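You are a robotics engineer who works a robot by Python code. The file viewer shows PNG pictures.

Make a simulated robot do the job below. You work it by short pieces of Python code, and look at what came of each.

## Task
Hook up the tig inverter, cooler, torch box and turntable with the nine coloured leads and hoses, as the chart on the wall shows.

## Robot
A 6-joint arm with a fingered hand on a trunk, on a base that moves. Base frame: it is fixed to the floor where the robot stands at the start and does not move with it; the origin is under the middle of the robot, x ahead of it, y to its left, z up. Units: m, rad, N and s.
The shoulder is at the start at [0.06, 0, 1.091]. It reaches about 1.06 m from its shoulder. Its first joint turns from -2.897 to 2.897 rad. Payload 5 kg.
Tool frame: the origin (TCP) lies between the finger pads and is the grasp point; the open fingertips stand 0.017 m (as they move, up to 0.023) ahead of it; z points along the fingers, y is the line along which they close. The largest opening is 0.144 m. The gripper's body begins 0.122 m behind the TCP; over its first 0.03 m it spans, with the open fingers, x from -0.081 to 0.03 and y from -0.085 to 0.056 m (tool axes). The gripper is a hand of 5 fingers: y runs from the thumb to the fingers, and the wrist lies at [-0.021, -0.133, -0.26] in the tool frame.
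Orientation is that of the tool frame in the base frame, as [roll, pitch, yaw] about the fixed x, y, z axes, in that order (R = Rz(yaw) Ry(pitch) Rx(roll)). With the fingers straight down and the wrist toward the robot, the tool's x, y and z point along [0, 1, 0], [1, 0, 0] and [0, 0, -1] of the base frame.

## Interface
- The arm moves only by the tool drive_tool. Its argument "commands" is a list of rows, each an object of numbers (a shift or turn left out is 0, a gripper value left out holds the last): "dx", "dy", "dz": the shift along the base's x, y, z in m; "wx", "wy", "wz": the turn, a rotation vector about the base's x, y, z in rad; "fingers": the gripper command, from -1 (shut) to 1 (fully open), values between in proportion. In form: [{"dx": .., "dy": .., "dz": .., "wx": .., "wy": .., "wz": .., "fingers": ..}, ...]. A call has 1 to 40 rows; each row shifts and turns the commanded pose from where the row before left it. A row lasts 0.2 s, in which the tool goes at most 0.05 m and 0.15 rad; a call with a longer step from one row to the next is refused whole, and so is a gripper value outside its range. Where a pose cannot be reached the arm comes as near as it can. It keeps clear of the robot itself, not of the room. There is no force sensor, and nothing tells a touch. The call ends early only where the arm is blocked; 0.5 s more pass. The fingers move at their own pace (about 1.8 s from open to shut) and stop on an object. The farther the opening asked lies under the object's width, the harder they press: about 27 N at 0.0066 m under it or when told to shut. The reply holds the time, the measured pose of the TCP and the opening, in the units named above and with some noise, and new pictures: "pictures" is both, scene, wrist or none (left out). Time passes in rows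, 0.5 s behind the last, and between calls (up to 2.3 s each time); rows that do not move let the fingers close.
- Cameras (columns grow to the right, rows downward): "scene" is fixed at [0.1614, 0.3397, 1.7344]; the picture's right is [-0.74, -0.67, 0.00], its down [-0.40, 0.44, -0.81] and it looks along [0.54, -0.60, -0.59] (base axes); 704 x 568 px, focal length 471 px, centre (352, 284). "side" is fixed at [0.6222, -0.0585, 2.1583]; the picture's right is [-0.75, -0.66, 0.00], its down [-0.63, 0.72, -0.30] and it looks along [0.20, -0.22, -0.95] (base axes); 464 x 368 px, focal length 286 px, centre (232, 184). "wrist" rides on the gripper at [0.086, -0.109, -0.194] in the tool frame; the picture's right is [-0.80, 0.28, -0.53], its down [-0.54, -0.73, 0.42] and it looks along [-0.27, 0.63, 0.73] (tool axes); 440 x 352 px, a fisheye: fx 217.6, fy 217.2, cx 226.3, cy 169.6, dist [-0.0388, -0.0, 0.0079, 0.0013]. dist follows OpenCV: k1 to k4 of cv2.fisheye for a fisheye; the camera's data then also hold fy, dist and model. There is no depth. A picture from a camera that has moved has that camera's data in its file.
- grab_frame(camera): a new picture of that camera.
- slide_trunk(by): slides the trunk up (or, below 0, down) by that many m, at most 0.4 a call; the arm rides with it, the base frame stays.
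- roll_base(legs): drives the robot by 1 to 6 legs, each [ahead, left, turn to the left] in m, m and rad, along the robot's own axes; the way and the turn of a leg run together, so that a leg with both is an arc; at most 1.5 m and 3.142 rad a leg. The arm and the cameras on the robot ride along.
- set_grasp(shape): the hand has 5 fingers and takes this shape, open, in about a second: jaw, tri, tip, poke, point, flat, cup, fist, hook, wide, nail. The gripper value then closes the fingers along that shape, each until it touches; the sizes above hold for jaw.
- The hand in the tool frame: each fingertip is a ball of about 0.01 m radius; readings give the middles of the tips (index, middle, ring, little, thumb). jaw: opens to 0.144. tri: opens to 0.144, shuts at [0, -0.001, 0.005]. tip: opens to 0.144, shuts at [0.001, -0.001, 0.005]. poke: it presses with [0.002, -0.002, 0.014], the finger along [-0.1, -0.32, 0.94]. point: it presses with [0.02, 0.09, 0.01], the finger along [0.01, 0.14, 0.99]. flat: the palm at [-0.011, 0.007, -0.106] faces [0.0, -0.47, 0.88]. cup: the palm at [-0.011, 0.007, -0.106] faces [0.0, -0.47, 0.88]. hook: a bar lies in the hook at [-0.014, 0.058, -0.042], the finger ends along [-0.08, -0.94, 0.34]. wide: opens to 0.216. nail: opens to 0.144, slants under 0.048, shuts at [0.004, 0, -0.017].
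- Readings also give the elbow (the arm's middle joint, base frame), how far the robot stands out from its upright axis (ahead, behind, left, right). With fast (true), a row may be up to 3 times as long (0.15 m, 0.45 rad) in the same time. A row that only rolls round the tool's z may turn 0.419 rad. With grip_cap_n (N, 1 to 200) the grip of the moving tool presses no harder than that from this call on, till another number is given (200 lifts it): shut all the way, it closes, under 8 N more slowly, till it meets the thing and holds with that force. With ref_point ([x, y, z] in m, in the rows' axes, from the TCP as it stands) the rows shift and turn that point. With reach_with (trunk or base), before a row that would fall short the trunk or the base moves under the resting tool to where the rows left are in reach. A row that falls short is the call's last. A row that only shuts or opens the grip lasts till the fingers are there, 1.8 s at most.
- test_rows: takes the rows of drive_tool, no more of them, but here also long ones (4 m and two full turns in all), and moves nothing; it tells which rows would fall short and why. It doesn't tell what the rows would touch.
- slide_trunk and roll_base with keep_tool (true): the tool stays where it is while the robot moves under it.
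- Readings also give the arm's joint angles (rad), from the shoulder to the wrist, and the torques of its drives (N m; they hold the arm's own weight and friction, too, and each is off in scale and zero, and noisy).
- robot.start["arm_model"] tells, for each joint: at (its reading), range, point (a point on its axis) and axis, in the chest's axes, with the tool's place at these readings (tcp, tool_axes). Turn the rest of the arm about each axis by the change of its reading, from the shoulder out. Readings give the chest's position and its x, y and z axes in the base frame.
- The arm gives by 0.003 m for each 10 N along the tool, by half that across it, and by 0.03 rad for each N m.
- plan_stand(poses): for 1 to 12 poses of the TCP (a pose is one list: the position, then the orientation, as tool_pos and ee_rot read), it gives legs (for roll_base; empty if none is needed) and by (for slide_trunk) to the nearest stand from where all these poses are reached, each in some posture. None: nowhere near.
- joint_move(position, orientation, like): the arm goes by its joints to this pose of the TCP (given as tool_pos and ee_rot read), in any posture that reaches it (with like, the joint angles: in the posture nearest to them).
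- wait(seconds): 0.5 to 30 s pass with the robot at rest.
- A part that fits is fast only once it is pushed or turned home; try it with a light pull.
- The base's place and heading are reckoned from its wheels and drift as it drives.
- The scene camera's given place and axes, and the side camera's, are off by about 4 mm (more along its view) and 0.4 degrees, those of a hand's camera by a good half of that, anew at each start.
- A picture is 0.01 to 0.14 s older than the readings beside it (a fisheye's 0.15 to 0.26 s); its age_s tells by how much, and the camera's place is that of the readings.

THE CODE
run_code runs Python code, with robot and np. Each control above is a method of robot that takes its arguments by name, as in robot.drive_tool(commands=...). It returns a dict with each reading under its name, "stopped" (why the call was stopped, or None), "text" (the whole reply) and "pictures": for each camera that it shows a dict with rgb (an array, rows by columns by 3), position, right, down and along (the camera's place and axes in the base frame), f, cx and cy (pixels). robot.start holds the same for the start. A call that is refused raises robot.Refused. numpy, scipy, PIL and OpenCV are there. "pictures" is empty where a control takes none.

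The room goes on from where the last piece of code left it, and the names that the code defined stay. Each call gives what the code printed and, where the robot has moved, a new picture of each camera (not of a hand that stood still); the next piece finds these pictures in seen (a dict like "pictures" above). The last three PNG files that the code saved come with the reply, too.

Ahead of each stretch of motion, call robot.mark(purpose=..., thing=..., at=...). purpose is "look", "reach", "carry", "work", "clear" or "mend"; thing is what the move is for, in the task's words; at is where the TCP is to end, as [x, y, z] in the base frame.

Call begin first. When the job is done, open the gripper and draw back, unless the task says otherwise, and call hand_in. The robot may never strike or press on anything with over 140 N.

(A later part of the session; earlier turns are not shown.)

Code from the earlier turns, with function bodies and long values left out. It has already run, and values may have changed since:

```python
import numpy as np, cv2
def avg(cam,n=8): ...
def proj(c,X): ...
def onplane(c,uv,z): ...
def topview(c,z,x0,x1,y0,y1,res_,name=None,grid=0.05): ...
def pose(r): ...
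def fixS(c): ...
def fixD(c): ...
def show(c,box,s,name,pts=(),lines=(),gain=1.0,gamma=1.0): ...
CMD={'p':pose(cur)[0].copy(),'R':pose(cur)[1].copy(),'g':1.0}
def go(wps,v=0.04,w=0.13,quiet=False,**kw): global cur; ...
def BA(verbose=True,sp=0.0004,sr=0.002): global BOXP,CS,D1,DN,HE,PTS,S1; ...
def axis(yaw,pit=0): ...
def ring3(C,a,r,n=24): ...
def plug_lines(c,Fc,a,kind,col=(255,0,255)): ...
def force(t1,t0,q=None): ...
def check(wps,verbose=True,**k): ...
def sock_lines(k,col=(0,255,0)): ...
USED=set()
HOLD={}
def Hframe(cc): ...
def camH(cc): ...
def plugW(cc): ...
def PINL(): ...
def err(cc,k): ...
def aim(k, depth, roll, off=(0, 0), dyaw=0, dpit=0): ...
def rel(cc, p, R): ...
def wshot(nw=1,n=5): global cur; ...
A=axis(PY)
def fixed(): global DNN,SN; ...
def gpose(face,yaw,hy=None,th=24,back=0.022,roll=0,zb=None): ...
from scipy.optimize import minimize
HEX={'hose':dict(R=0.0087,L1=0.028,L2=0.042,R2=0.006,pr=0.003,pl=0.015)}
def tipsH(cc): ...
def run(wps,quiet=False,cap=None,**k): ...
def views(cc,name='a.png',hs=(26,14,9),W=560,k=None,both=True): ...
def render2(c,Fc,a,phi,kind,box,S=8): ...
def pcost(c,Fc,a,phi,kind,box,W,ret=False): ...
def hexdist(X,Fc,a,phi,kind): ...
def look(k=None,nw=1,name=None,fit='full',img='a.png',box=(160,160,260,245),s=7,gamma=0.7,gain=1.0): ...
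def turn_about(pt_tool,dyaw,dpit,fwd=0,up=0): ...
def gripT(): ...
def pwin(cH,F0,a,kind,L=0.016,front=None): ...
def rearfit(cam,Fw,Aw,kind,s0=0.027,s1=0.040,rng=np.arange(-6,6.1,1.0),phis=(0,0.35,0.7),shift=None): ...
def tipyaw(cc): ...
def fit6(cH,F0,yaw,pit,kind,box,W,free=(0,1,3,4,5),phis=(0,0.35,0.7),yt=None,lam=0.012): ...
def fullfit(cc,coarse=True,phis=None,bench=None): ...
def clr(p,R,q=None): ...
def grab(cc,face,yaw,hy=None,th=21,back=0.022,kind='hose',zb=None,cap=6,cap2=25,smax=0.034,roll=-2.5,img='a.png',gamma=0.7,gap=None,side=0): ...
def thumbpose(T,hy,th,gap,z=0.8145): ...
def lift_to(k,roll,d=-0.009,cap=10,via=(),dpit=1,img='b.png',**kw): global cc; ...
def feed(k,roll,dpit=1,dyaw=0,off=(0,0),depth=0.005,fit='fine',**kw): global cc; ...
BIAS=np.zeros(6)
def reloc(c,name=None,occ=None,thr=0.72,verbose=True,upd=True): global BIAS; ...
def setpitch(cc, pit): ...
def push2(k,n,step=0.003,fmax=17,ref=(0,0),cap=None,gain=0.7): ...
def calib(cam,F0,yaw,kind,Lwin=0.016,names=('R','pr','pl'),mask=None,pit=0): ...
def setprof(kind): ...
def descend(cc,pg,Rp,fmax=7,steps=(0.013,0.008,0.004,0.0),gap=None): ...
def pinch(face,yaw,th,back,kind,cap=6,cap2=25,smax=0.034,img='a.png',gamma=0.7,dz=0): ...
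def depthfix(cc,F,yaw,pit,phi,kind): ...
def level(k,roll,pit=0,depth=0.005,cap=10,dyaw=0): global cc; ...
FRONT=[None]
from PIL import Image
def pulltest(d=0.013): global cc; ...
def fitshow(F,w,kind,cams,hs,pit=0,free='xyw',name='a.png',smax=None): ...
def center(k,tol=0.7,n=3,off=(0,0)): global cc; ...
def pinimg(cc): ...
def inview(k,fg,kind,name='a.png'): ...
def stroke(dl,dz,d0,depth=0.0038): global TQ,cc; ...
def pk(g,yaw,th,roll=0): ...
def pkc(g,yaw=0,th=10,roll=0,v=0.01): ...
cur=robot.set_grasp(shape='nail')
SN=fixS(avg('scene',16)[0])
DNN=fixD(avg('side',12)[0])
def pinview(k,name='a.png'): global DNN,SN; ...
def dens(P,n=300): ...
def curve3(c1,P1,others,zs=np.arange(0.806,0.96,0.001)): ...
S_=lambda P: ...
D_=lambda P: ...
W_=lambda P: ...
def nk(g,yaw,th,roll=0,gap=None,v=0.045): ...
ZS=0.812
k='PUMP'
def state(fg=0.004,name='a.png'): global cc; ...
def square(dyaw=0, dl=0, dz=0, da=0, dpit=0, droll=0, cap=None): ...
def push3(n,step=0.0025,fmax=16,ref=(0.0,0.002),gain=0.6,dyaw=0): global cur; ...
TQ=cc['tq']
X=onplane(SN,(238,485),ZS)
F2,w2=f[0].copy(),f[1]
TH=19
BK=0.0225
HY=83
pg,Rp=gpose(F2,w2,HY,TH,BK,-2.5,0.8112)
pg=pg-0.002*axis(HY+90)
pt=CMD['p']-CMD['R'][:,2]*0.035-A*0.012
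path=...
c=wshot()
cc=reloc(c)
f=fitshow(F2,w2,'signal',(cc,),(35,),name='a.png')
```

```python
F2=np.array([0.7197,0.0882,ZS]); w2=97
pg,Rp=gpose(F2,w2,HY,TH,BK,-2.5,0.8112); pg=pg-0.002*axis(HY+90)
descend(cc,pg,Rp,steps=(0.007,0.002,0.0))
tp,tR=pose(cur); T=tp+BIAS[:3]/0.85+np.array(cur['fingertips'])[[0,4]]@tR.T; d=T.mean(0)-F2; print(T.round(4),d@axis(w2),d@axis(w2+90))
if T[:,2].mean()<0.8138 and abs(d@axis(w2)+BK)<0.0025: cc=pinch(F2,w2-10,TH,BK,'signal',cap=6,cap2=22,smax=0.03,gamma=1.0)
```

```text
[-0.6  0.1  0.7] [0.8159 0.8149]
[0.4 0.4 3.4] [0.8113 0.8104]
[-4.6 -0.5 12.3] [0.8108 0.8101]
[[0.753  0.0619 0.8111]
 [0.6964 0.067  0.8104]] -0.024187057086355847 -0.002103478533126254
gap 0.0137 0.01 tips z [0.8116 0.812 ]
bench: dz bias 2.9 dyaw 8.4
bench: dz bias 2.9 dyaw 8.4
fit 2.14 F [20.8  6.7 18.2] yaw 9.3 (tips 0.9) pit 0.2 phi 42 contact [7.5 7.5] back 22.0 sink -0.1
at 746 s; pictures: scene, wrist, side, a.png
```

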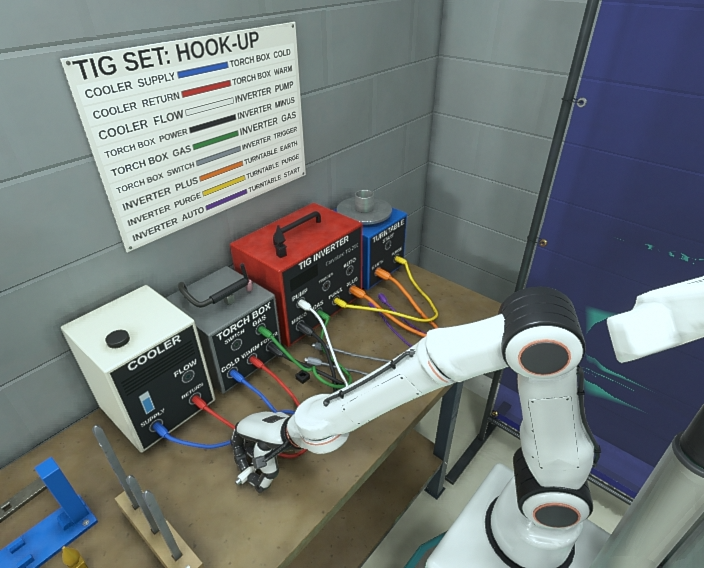

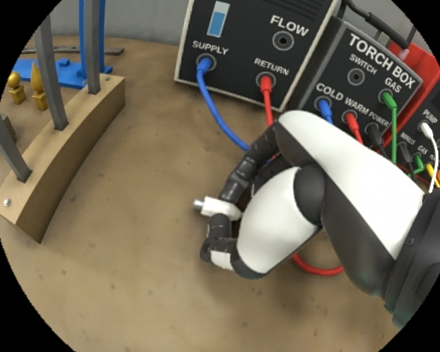

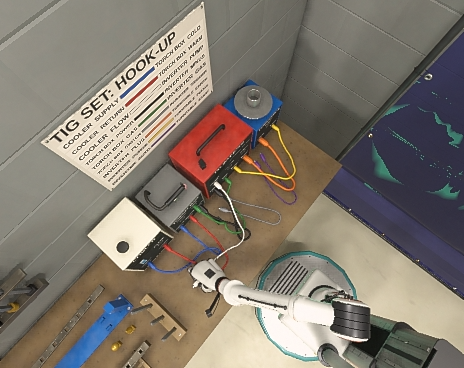

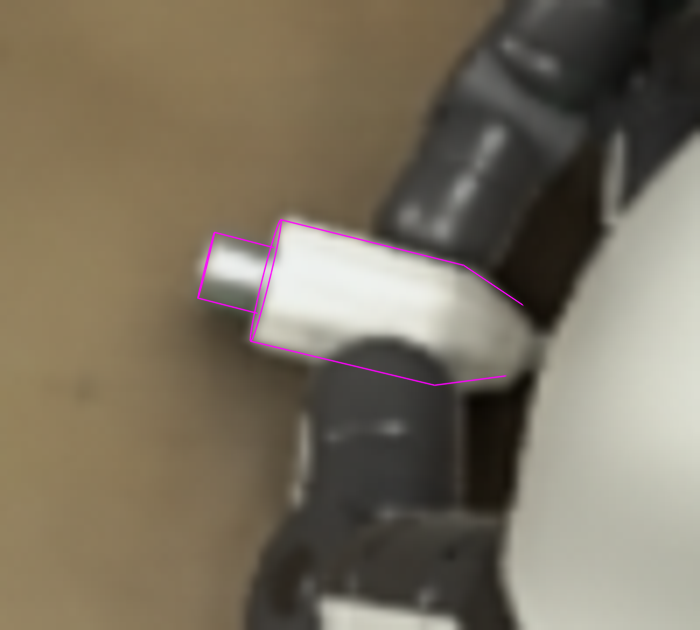

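```python
HOLD.update(zb=0.002,dyaw=0); k='FLOW'; ROLL=20
HB=dict(HOLD); PI0=pinimg(cc)
a=axis(HOLD['yaw'],0); g=HOLD['F']-a*HOLD['back']; HOLD.update(yaw=4,F=g+axis(4)*HOLD['back'])
via=[nk([0.728,0.062,0.86],75,19,0,-1,0.03),nk([0.78,0.045,0.925],35,19,8,-1),nk([0.85,0.043,0.94],5,19,15,-1,0.04)]
lift_to(k,ROLL,d=-0.010,cap=14,via=via,dpit=0,zo=0.001,thing='white plug to FLOW',fit='full',gamma=1.0)
print(PI0,pinimg(cc)); fixed(); views(cc,k=k)
```

```text
rings 0 corr [ 0.3 -0.2  0.2] gap 0.0104 fit 6.18 F [20.   4.1 13.6] yaw 2.9 (tips 2.1) pit -4.9 phi 33 contact [8.1 8.1] back 21.8 sink 1.4
FLOW tip depth -11.0 left 1.4 up -7.8 mm | yaw 0.7 pit -5.2 | face gap 19.7
(array([194.4536, 202.8926]), array([202.9372, 205.0674])) (array([195.6981, 202.7284]), array([203.8093, 205.2964]))
at 750 s; pictures: scene, wrist, side, b.png, a.png
```

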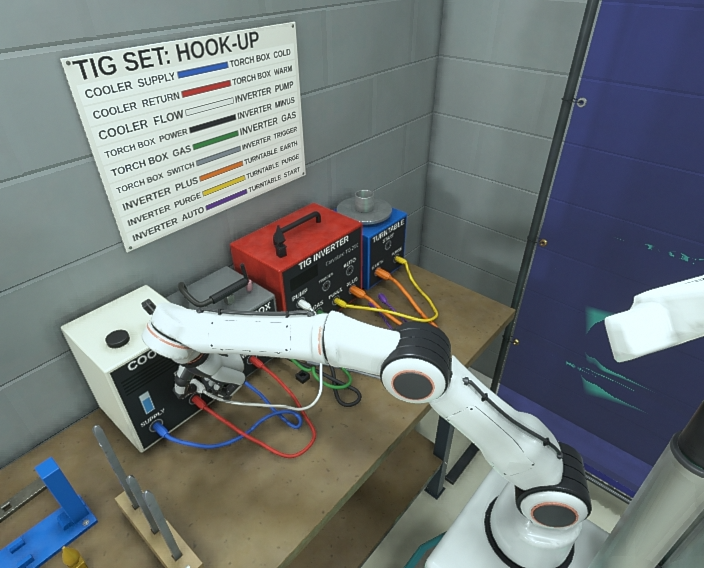

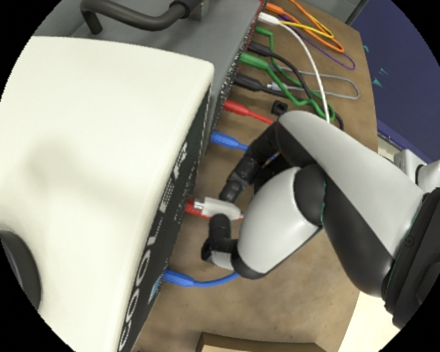

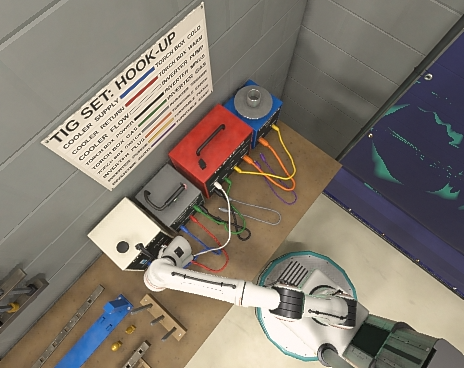

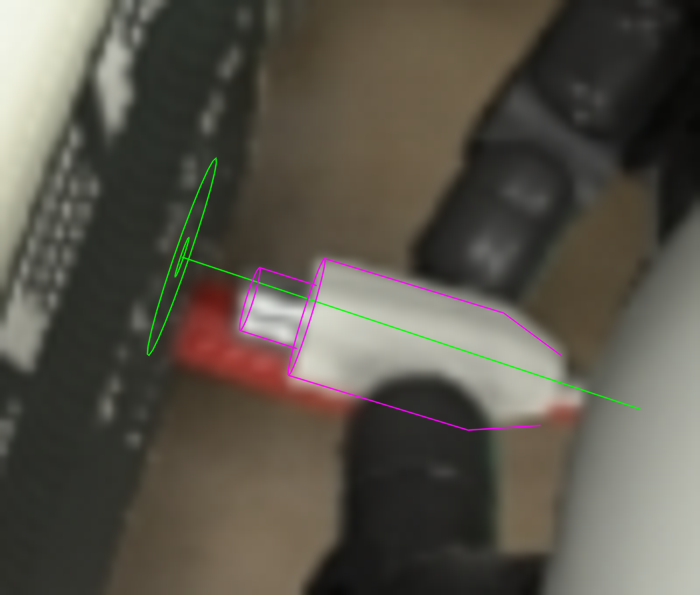

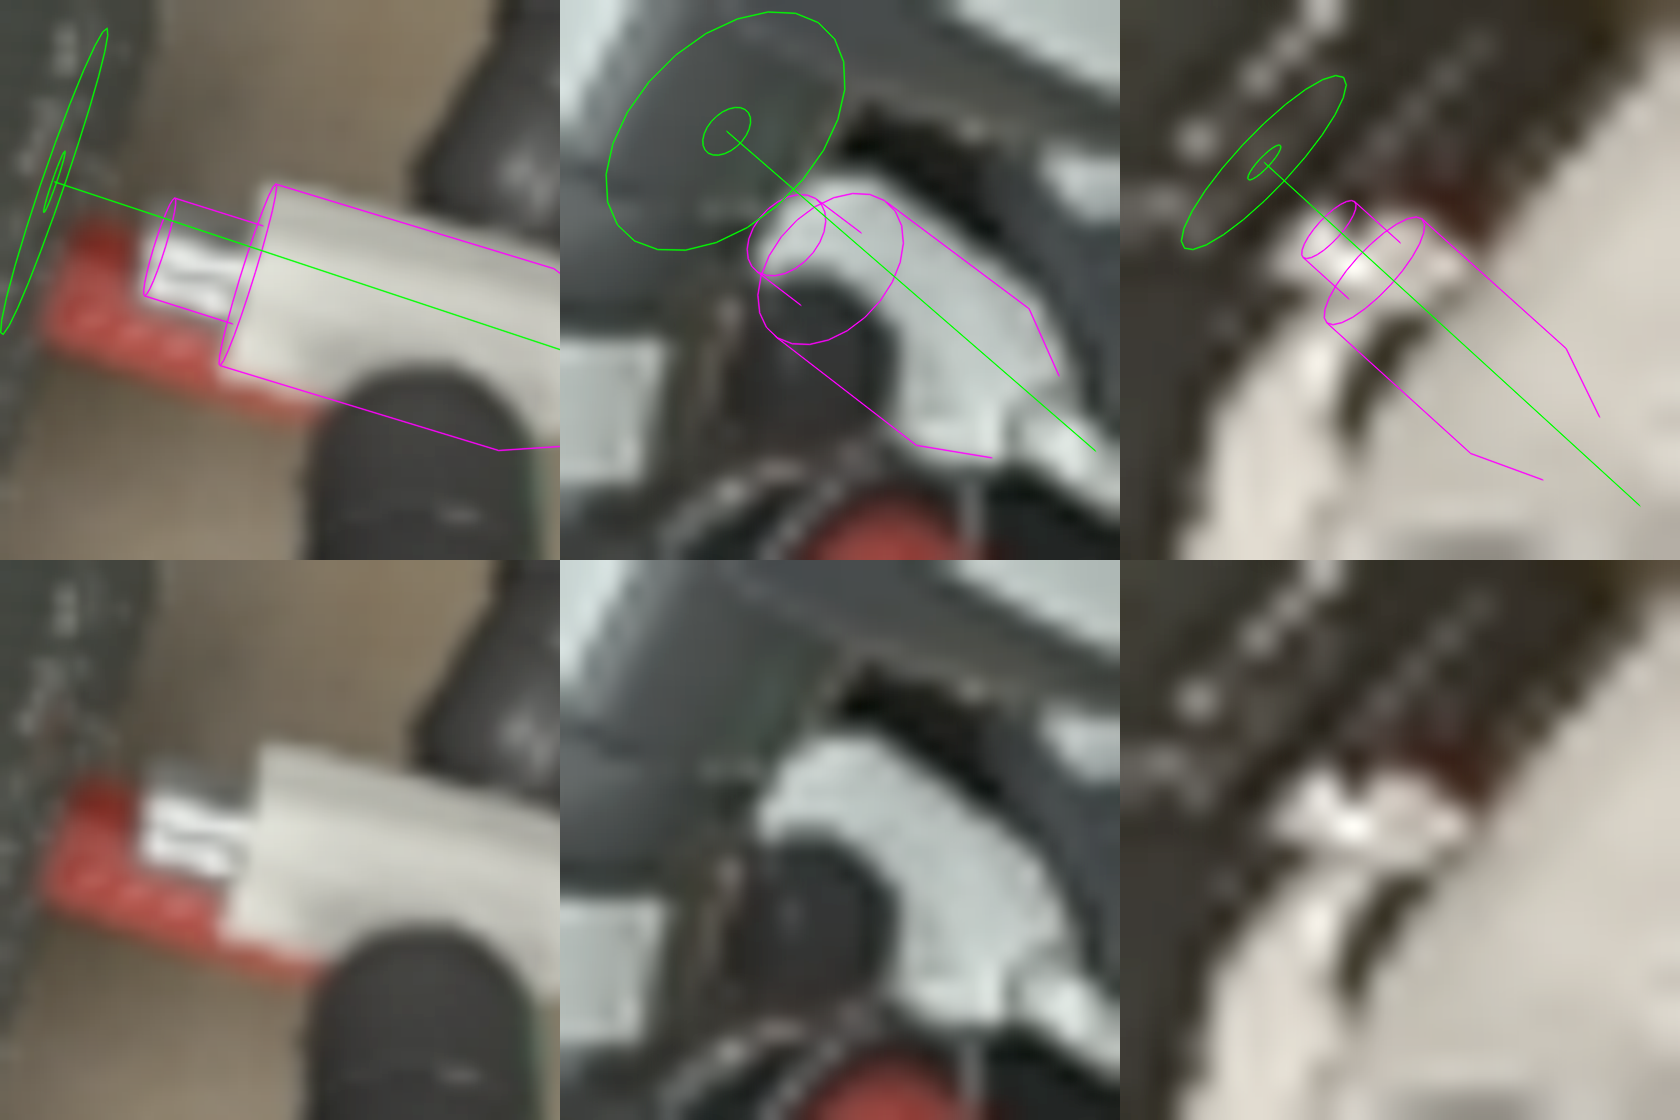

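```python
def hullmask(c,P,box):
    W=np.zeros((box[3]-box[1],box[2]-box[0]),np.uint8); cv2.fillConvexPoly(W,cv2.convexHull(np.round((proj(c,P)-box[:2]-0.5)*16).astype(np.int32)),1,8,4); return W
def jfit(cc,k,ws=1.0,bad=None,name='a.png',phis=None,smask=None,yw=0.01,gamma=0.9,front=None):
    kind=HOLD['kind']; h=HEX[kind]; Fw,Aw=plugW(cc); w0=np.degrees(np.arctan2(Aw[1],Aw[0])); p0=np.degrees(np.arcsin(Aw[2]))
    cH=camH(cc); FRONT[0]=front; box,W=pwin(cH,HOLD['F'],axis(HOLD['yaw'],HOLD['pit']),kind,L=0.02); FRONT[0]=None
    if bad is not None: W&=cv2.dilate(bad(cc['rgb'][box[1]:box[3],box[0]:box[2]].astype(float)).astype(np.uint8),np.ones((3,3),np.uint8))==0
    P=np.vstack([ring3(Fw+Aw*s,Aw,h['R']+0.005) for s in (0.002,-h['L1']-0.002)]); uv=proj(SN,P); bs=np.r_[np.floor(uv.min(0))-3,np.ceil(uv.max(0))+3].astype(int)
    Ws=hullmask(SN,P,bs)>0; T=cc['tp']+cc['tips'][[0,4]]@cc['tR'].T; yy,xx=np.mgrid[bs[1]:bs[3],bs[0]:bs[2]]+0.5
    for s in np.linspace(0,1,12):
        for d,r in ((cc['tR']@[0,-0.035,-0.02],0.0125),):
            X=T[1]+s*d; u=proj(SN,X); Ws&=np.hypot(xx-u[0],yy-u[1])>r*SN['f']/((X-SN['position'])@SN['along'])
    if smask is not None: Ws&=smask(xx,yy)
    P0,RH=Hframe(cc); yt=tipyaw(cc)
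    def un(x): return HOLD['F']+x[:3]*1e-3,HOLD['yaw']+2*x[3],HOLD['pit']+3*x[4],x[5]*0.3
    def cost(x,ph0,parts=False):
        F,w,p,ph=un(x); a=axis(w,p); c1=pcost(cH,F,a,ph0+ph,kind,box,W)
        Aw=RH@a; u=np.cross([0,0,1.],a); u/=np.linalg.norm(u); u=RH@u; u2=np.cross([0,0,1.],Aw); u2/=np.linalg.norm(u2); dr=np.arctan2(np.cross(u2,u)@Aw,u2@u)
        c2=pcost(SN,P0+RH@F,Aw,ph0+ph+dr,kind,tuple(bs),Ws)
        return (c1,c2) if parts else c1+ws*c2*Ws.sum()/W.sum()+yw*(w-yt)**2
    res=[]
    for ph0 in phis or (HOLD['phi'],):
        x=np.zeros(6)
        for sc in (1.0,0.6,0.3): x=minimize(cost,x,args=(ph0,),method='Nelder-Mead',options=dict(initial_simplex=x+np.vstack([np.zeros(6),sc*np.eye(6)]),xatol=0.03,fatol=0.002)).x
        res.append((cost(x,ph0),x,ph0))
    c_,x,ph0=min(res,key=lambda r:r[0]); parts=cost(x,ph0,True); F,w,p,ph=un(x); a=axis(w,p); Tm=tipsH(cc).mean(0); back=(F-Tm)@a
    HOLD.update(F=F,yaw=w,pit=p,phi=(ph0+ph)%(np.pi/3),back=back)
    print('jfit',np.round(parts,2),'npx',W.sum(),Ws.sum(),'F',(F*1e3).round(1),'yaw %.1f (tips %.1f) pit %.1f phi %.0f back %.1f sink %.1f'%(w,yt,p,np.degrees(HOLD['phi']),back*1e3,(Tm-F+a*back)[2]*1e3)); err(cc,k)
    Fw,Aw=plugW(cc); ims=[]
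    for cam,b,M in ((cc,box,W),(SN,bs,Ws)):
        s=560/max(b[2]-b[0],b[3]-b[1]); im=show(cam,b,s,None,lines=plug_lines(cam,Fw,Aw,kind)+sock_lines(k),gamma=gamma); Mm=cv2.resize(M.astype(np.uint8),im.shape[1::-1],interpolation=cv2.INTER_NEAREST)
        cv2.drawContours(im,cv2.findContours(Mm,cv2.RETR_LIST,cv2.CHAIN_APPROX_NONE)[0],-1,(255,255,0),1); o=np.zeros((570,570,3),np.uint8); o[:im.shape[0],:im.shape[1]]=im; ims.append(o)
    Image.fromarray(np.hstack(ims)).save(name)
red=lambda I:(I[...,0]-I[...,1]>32)
SN=fixS(avg('scene',12)[0]); HS=dict(HOLD)
jfit(cc,k,bad=red,phis=(0.3,0.6,0.9))
```

```text
jfit [3.39 9.24] npx 468 194 F [20.4  4.2 13.8] yaw 4.2 (tips 2.1) pit -0.4 phi 35 back 22.1 sink 2.8
FLOW tip depth -10.5 left 1.3 up -6.9 mm | yaw 0.4 pit -0.6 | face gap 19.3
at 750 s; pictures: a.png
```

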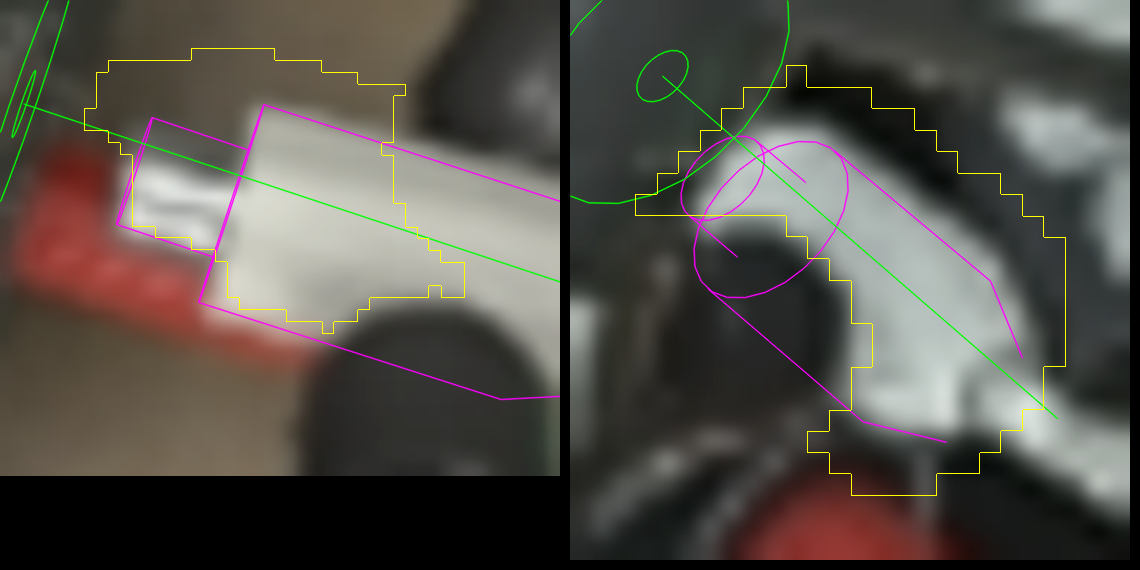

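```python
def slide(mm):
    cH=camH(cc); v=cH['position']-HOLD['F']; HOLD['F']=HOLD['F']+v/v[2]*mm*1e-3
slide(1.4); HOLD.update(yaw=3.7,pit=-1.0); err(cc,k)
robot.mark(purpose='work',thing='white plug into FLOW',at=aim(k,PINL(),ROLL)[0].tolist())
go([rel(cc,*aim(k,-0.006,ROLL,(0,0),-0.5,0))+(None,0.004)],quiet=True)
cc=look(k,fit=None,img='b.png',gamma=1.0); SN=fixS(avg('scene',10)[0]); DNN=fixD(avg('side',5)[0]); views(cc,k=k)
```

```text
FLOW tip depth -10.4 left 1.5 up -5.4 mm | yaw 0.1 pit -1.4 | face gap 19.2
rings 0 corr [ 0.3 -0.2  0.2] gap 0.0104 FLOW tip depth -6.6 left -0.7 up 0.9 mm | yaw -0.3 pit -0.1 | face gap 15.4
at 751 s; pictures: scene, wrist, side, b.png, a.png
```

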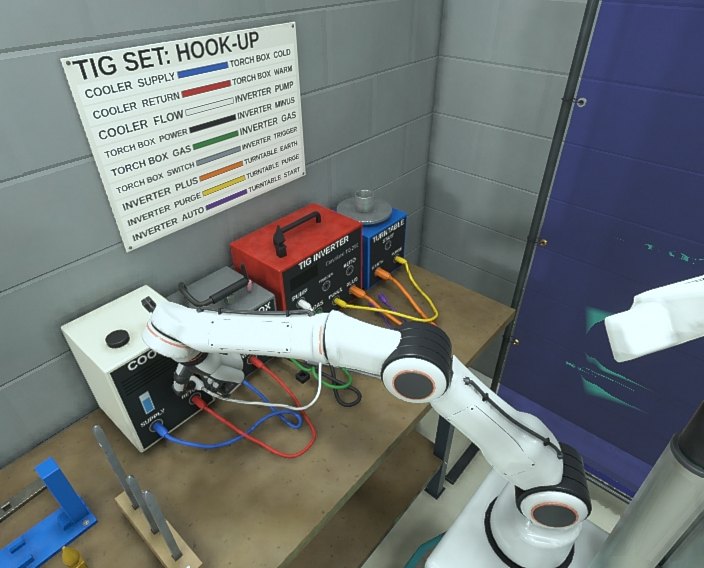

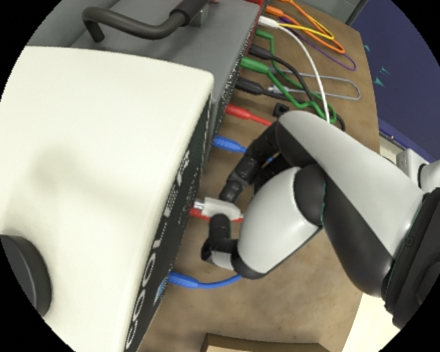

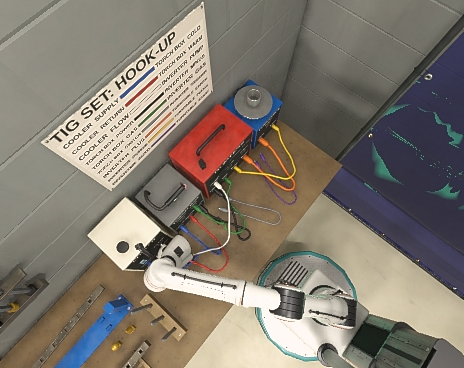

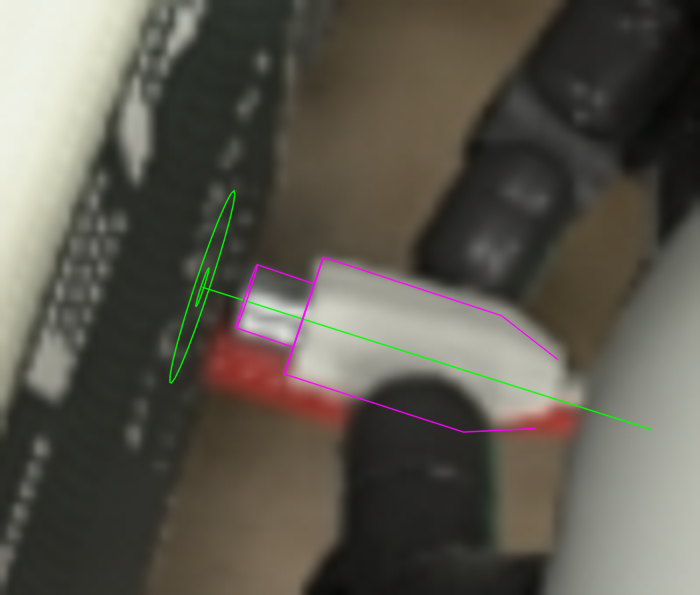

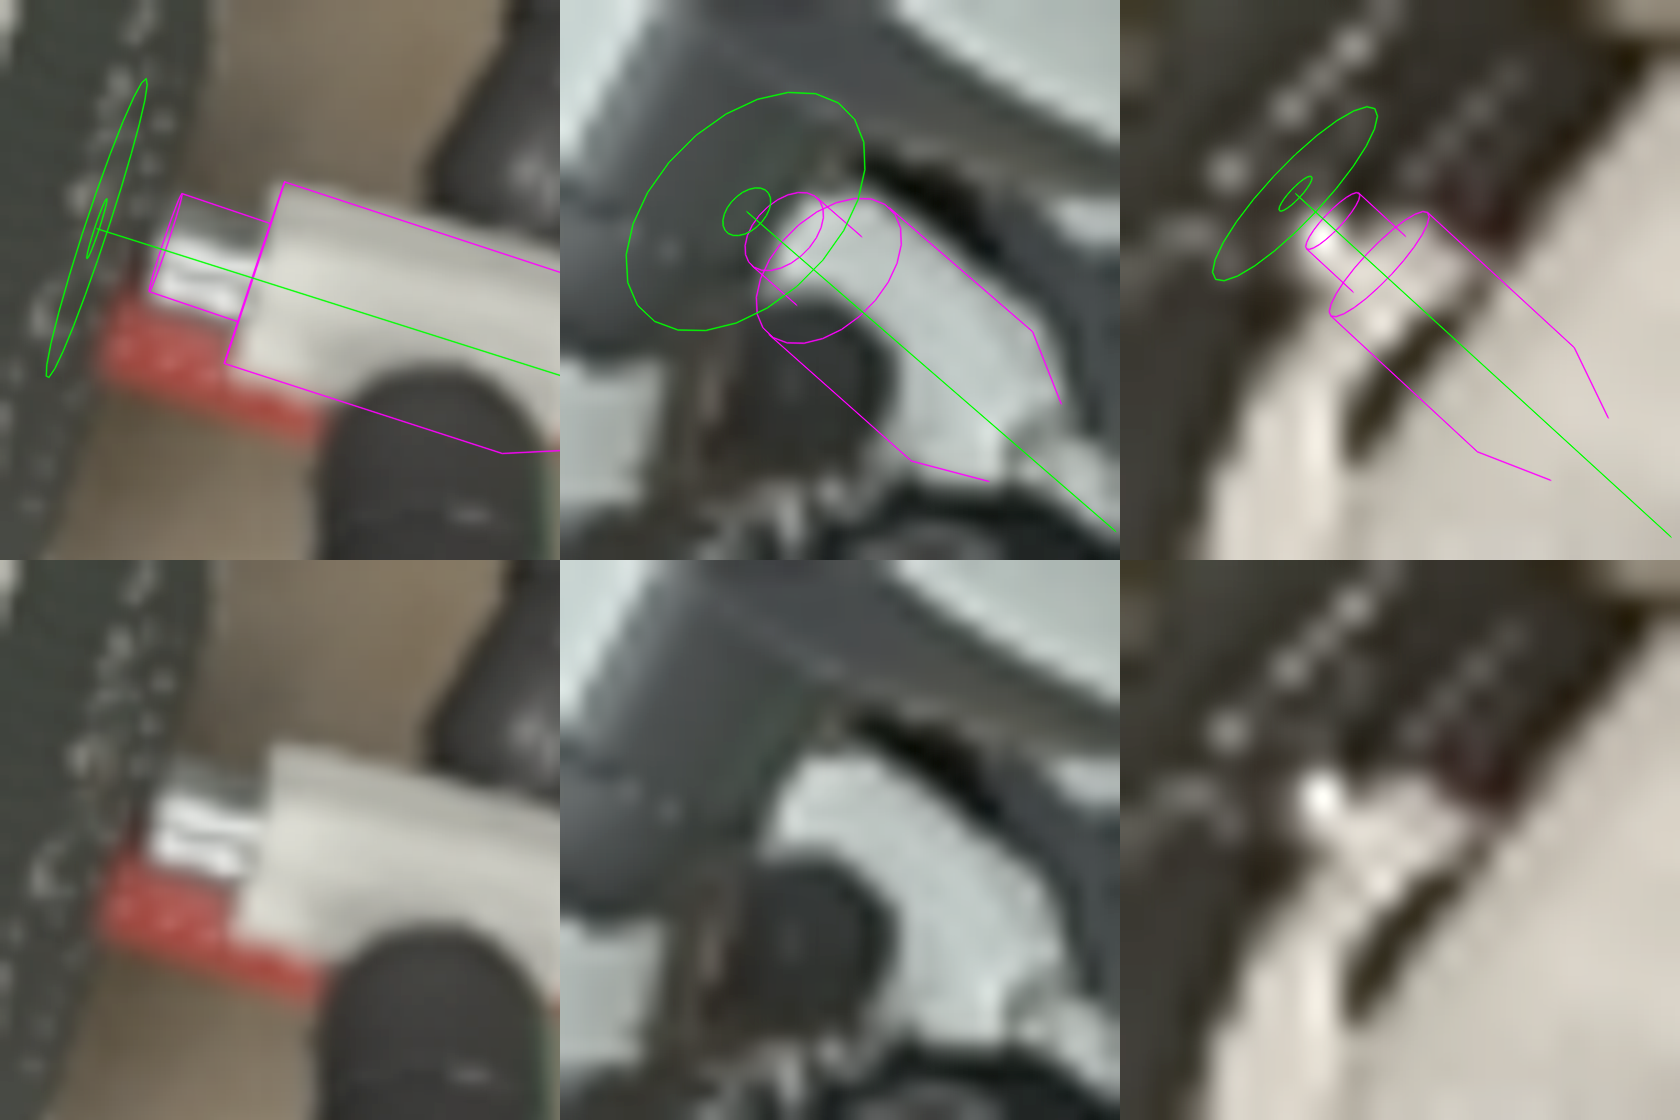

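```python
a=axis(HOLD['yaw'],HOLD['pit']); T=HOLD['F']+a*0.003; HOLD.update(yaw=9.5,pit=1); HOLD['F']=T-axis(9.5,1)*0.003
HS=dict(HOLD); err(cc,k); views(cc,k=k,name='b.png',both=False,hs=(30,14,9))
jfit(cc,k,bad=red,yw=0,phis=(0.45,0.75))
```

```text
FLOW tip depth -6.7 left -0.2 up 1.3 mm | yaw 4.5 pit 3.8 | face gap 15.4
jfit [3.49 6.75] npx 518 202 F [20.7  4.8 15. ] yaw 7.4 (tips 2.1) pit 3.3 phi 34 back 22.2 sink 3.1
FLOW tip depth -6.4 left -0.5 up 1.5 mm | yaw 1.8 pit 5.3 | face gap 15.1
at 751 s; pictures: b.png, a.png
```

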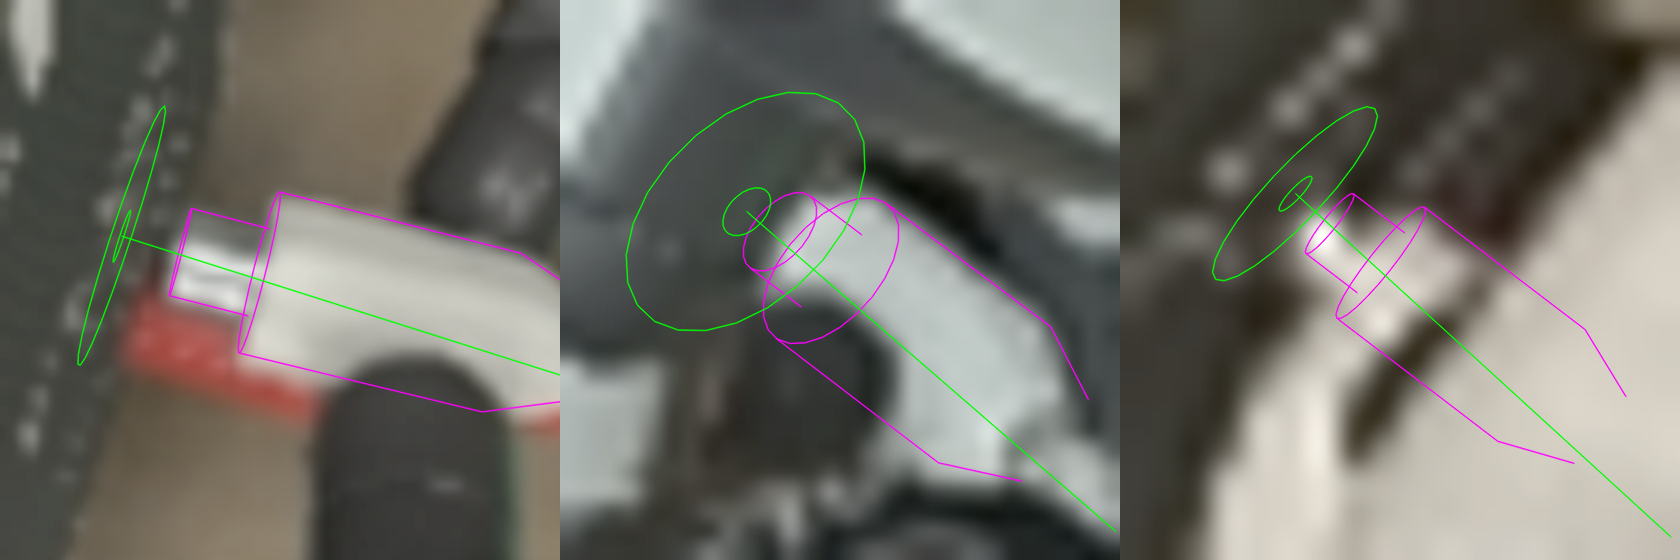

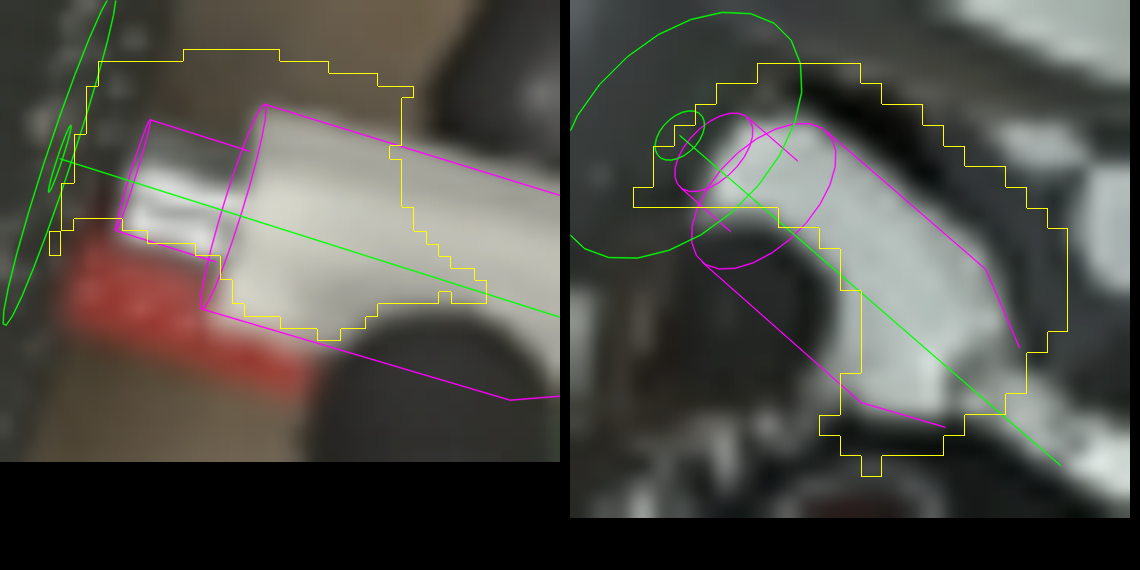

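```python
T=HS['F']+axis(HS['yaw'],HS['pit'])*PINL(); HOLD.update(yaw=9.2,pit=1.5); HOLD['F']=T-axis(9.2,1.5)*PINL(); slide(-0.6); err(cc,k)
path=[rel(cc,*aim(k,-0.0045,ROLL,(0,0),-0.5,1.0))+(None,0.003)]; assert check(path); go(path,w=0.05,quiet=True)
cc=look(k,fit=None,img='b.png',gamma=1.0); SN=fixS(avg('scene',10)[0]); DNN=fixD(avg('side',5)[0]); views(cc,k=k)
```

```text
FLOW tip depth -6.7 left -0.3 up 0.7 mm | yaw 4.0 pit 4.2 | face gap 15.4
rows 2 ikerr 0.0000 jump 0.10 marg 0.81 qend [-0.51  0.77  0.84 -0.98  1.88  1.78] clear {}
rings 0 corr [ 0.3 -0.2  0.2] gap 0.0092 FLOW tip depth -2.5 left -0.2 up 0.5 mm | yaw -0.6 pit 1.1 | face gap 11.3
at 752 s; pictures: scene, wrist, side, b.png, a.png
```

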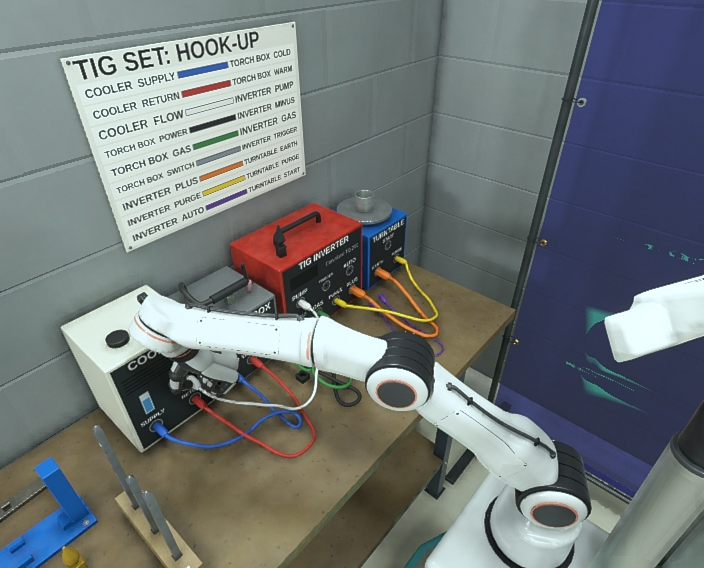

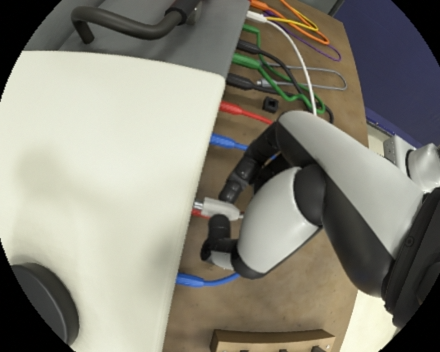

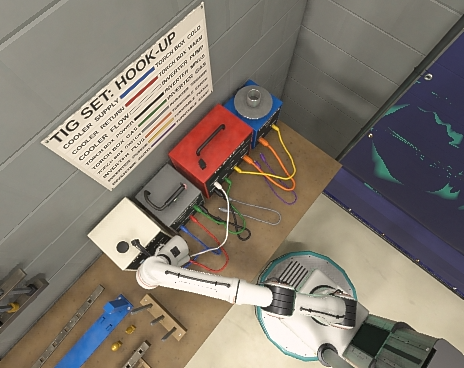

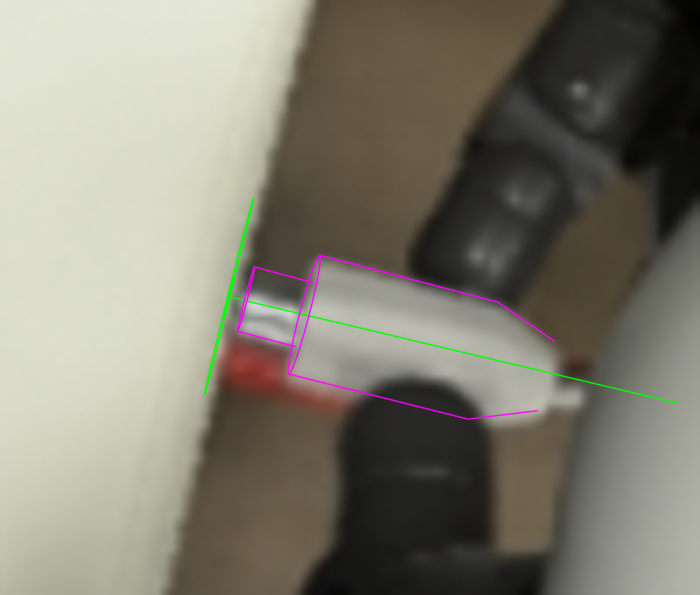

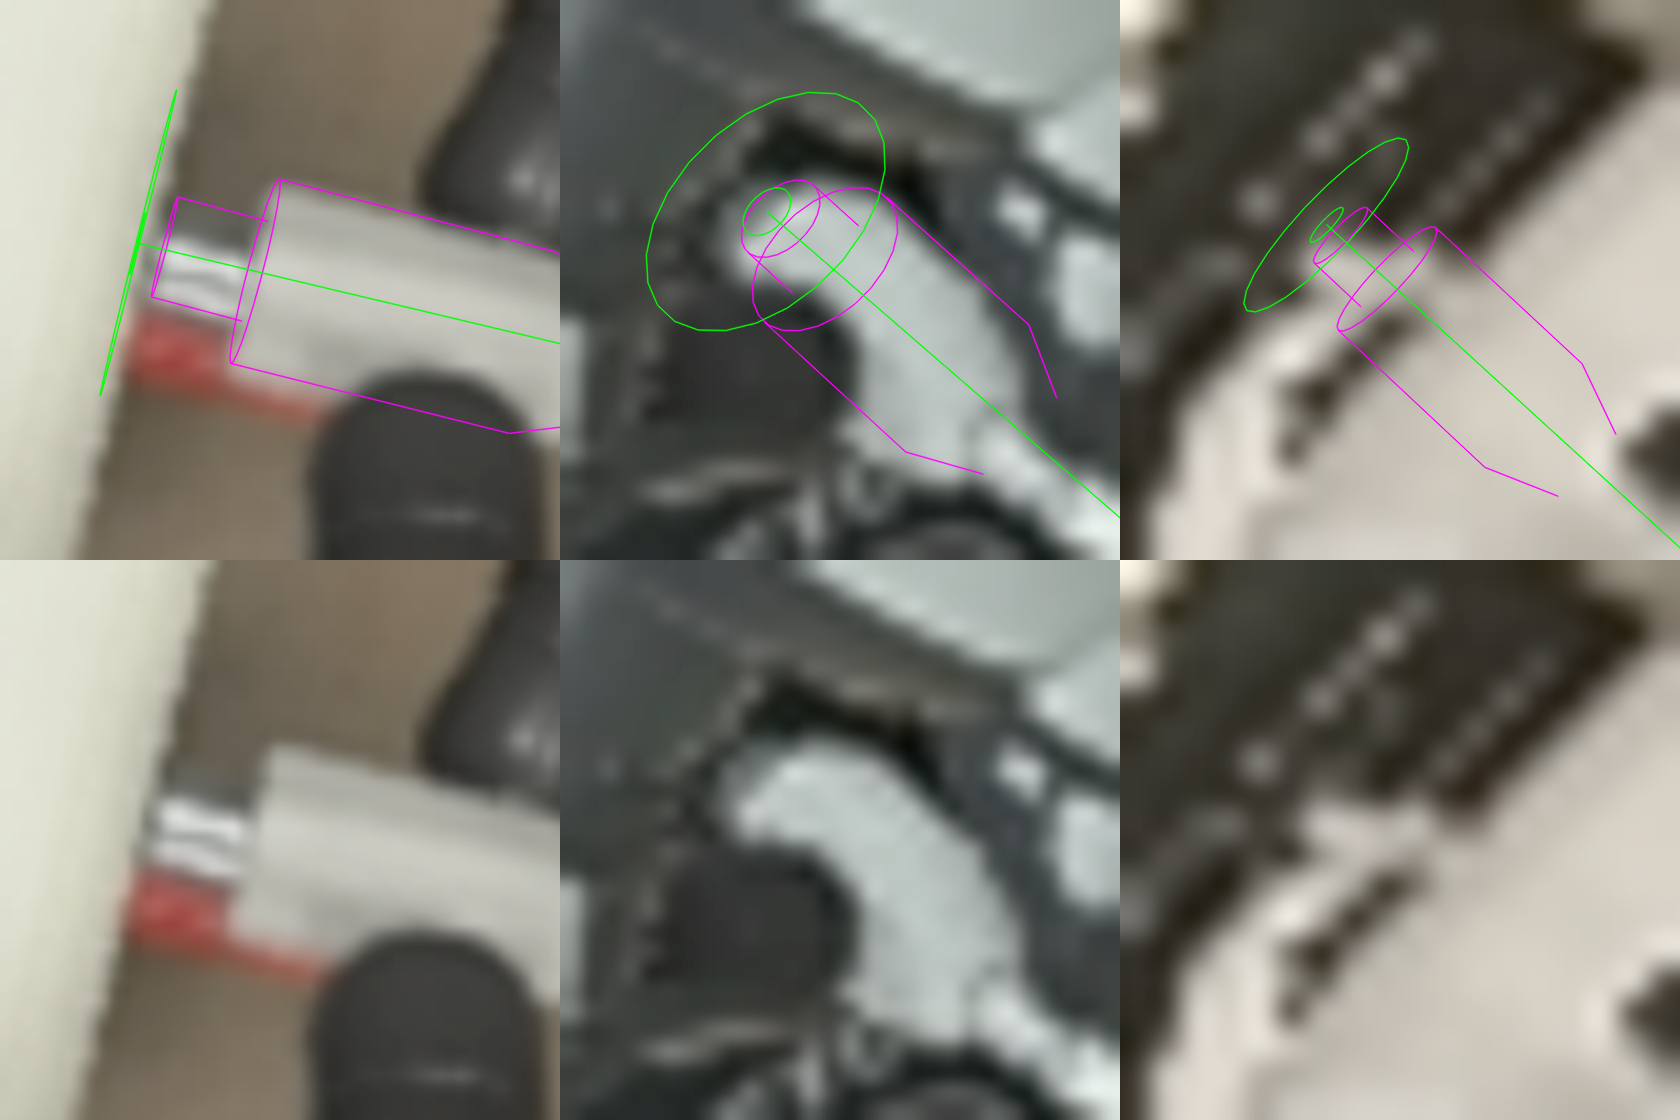

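```python
HS=dict(HOLD); setpitch(cc,7); SN=fixS(avg('scene',16)[0])
bad=lambda I:(I[...,0]-I[...,1]>32)|((I[...,1]-I[...,2]>14)&(I[...,1]>150))
jfit(cc,k,bad=red,yw=0,phis=(0.3,0.6,0.9),front=0.008,ws=1.5); views(cc,k=k,name='b.png',both=False,hs=(30,14,9)); print(cc['tips'][[0,4]])
```

```text
jfit [2.76 9.38] npx 489 218 F [21.3  5.6 15.7] yaw 10.8 (tips 1.8) pit 5.7 phi 48 back 22.1 sink 3.2
FLOW tip depth -1.5 left 0.4 up 2.7 mm | yaw -0.5 pit 5.5 | face gap 10.3
[[ 0.0048  0.0137 -0.0156]
 [ 0.004  -0.0216 -0.0167]]
at 752 s; pictures: a.png, b.png
```

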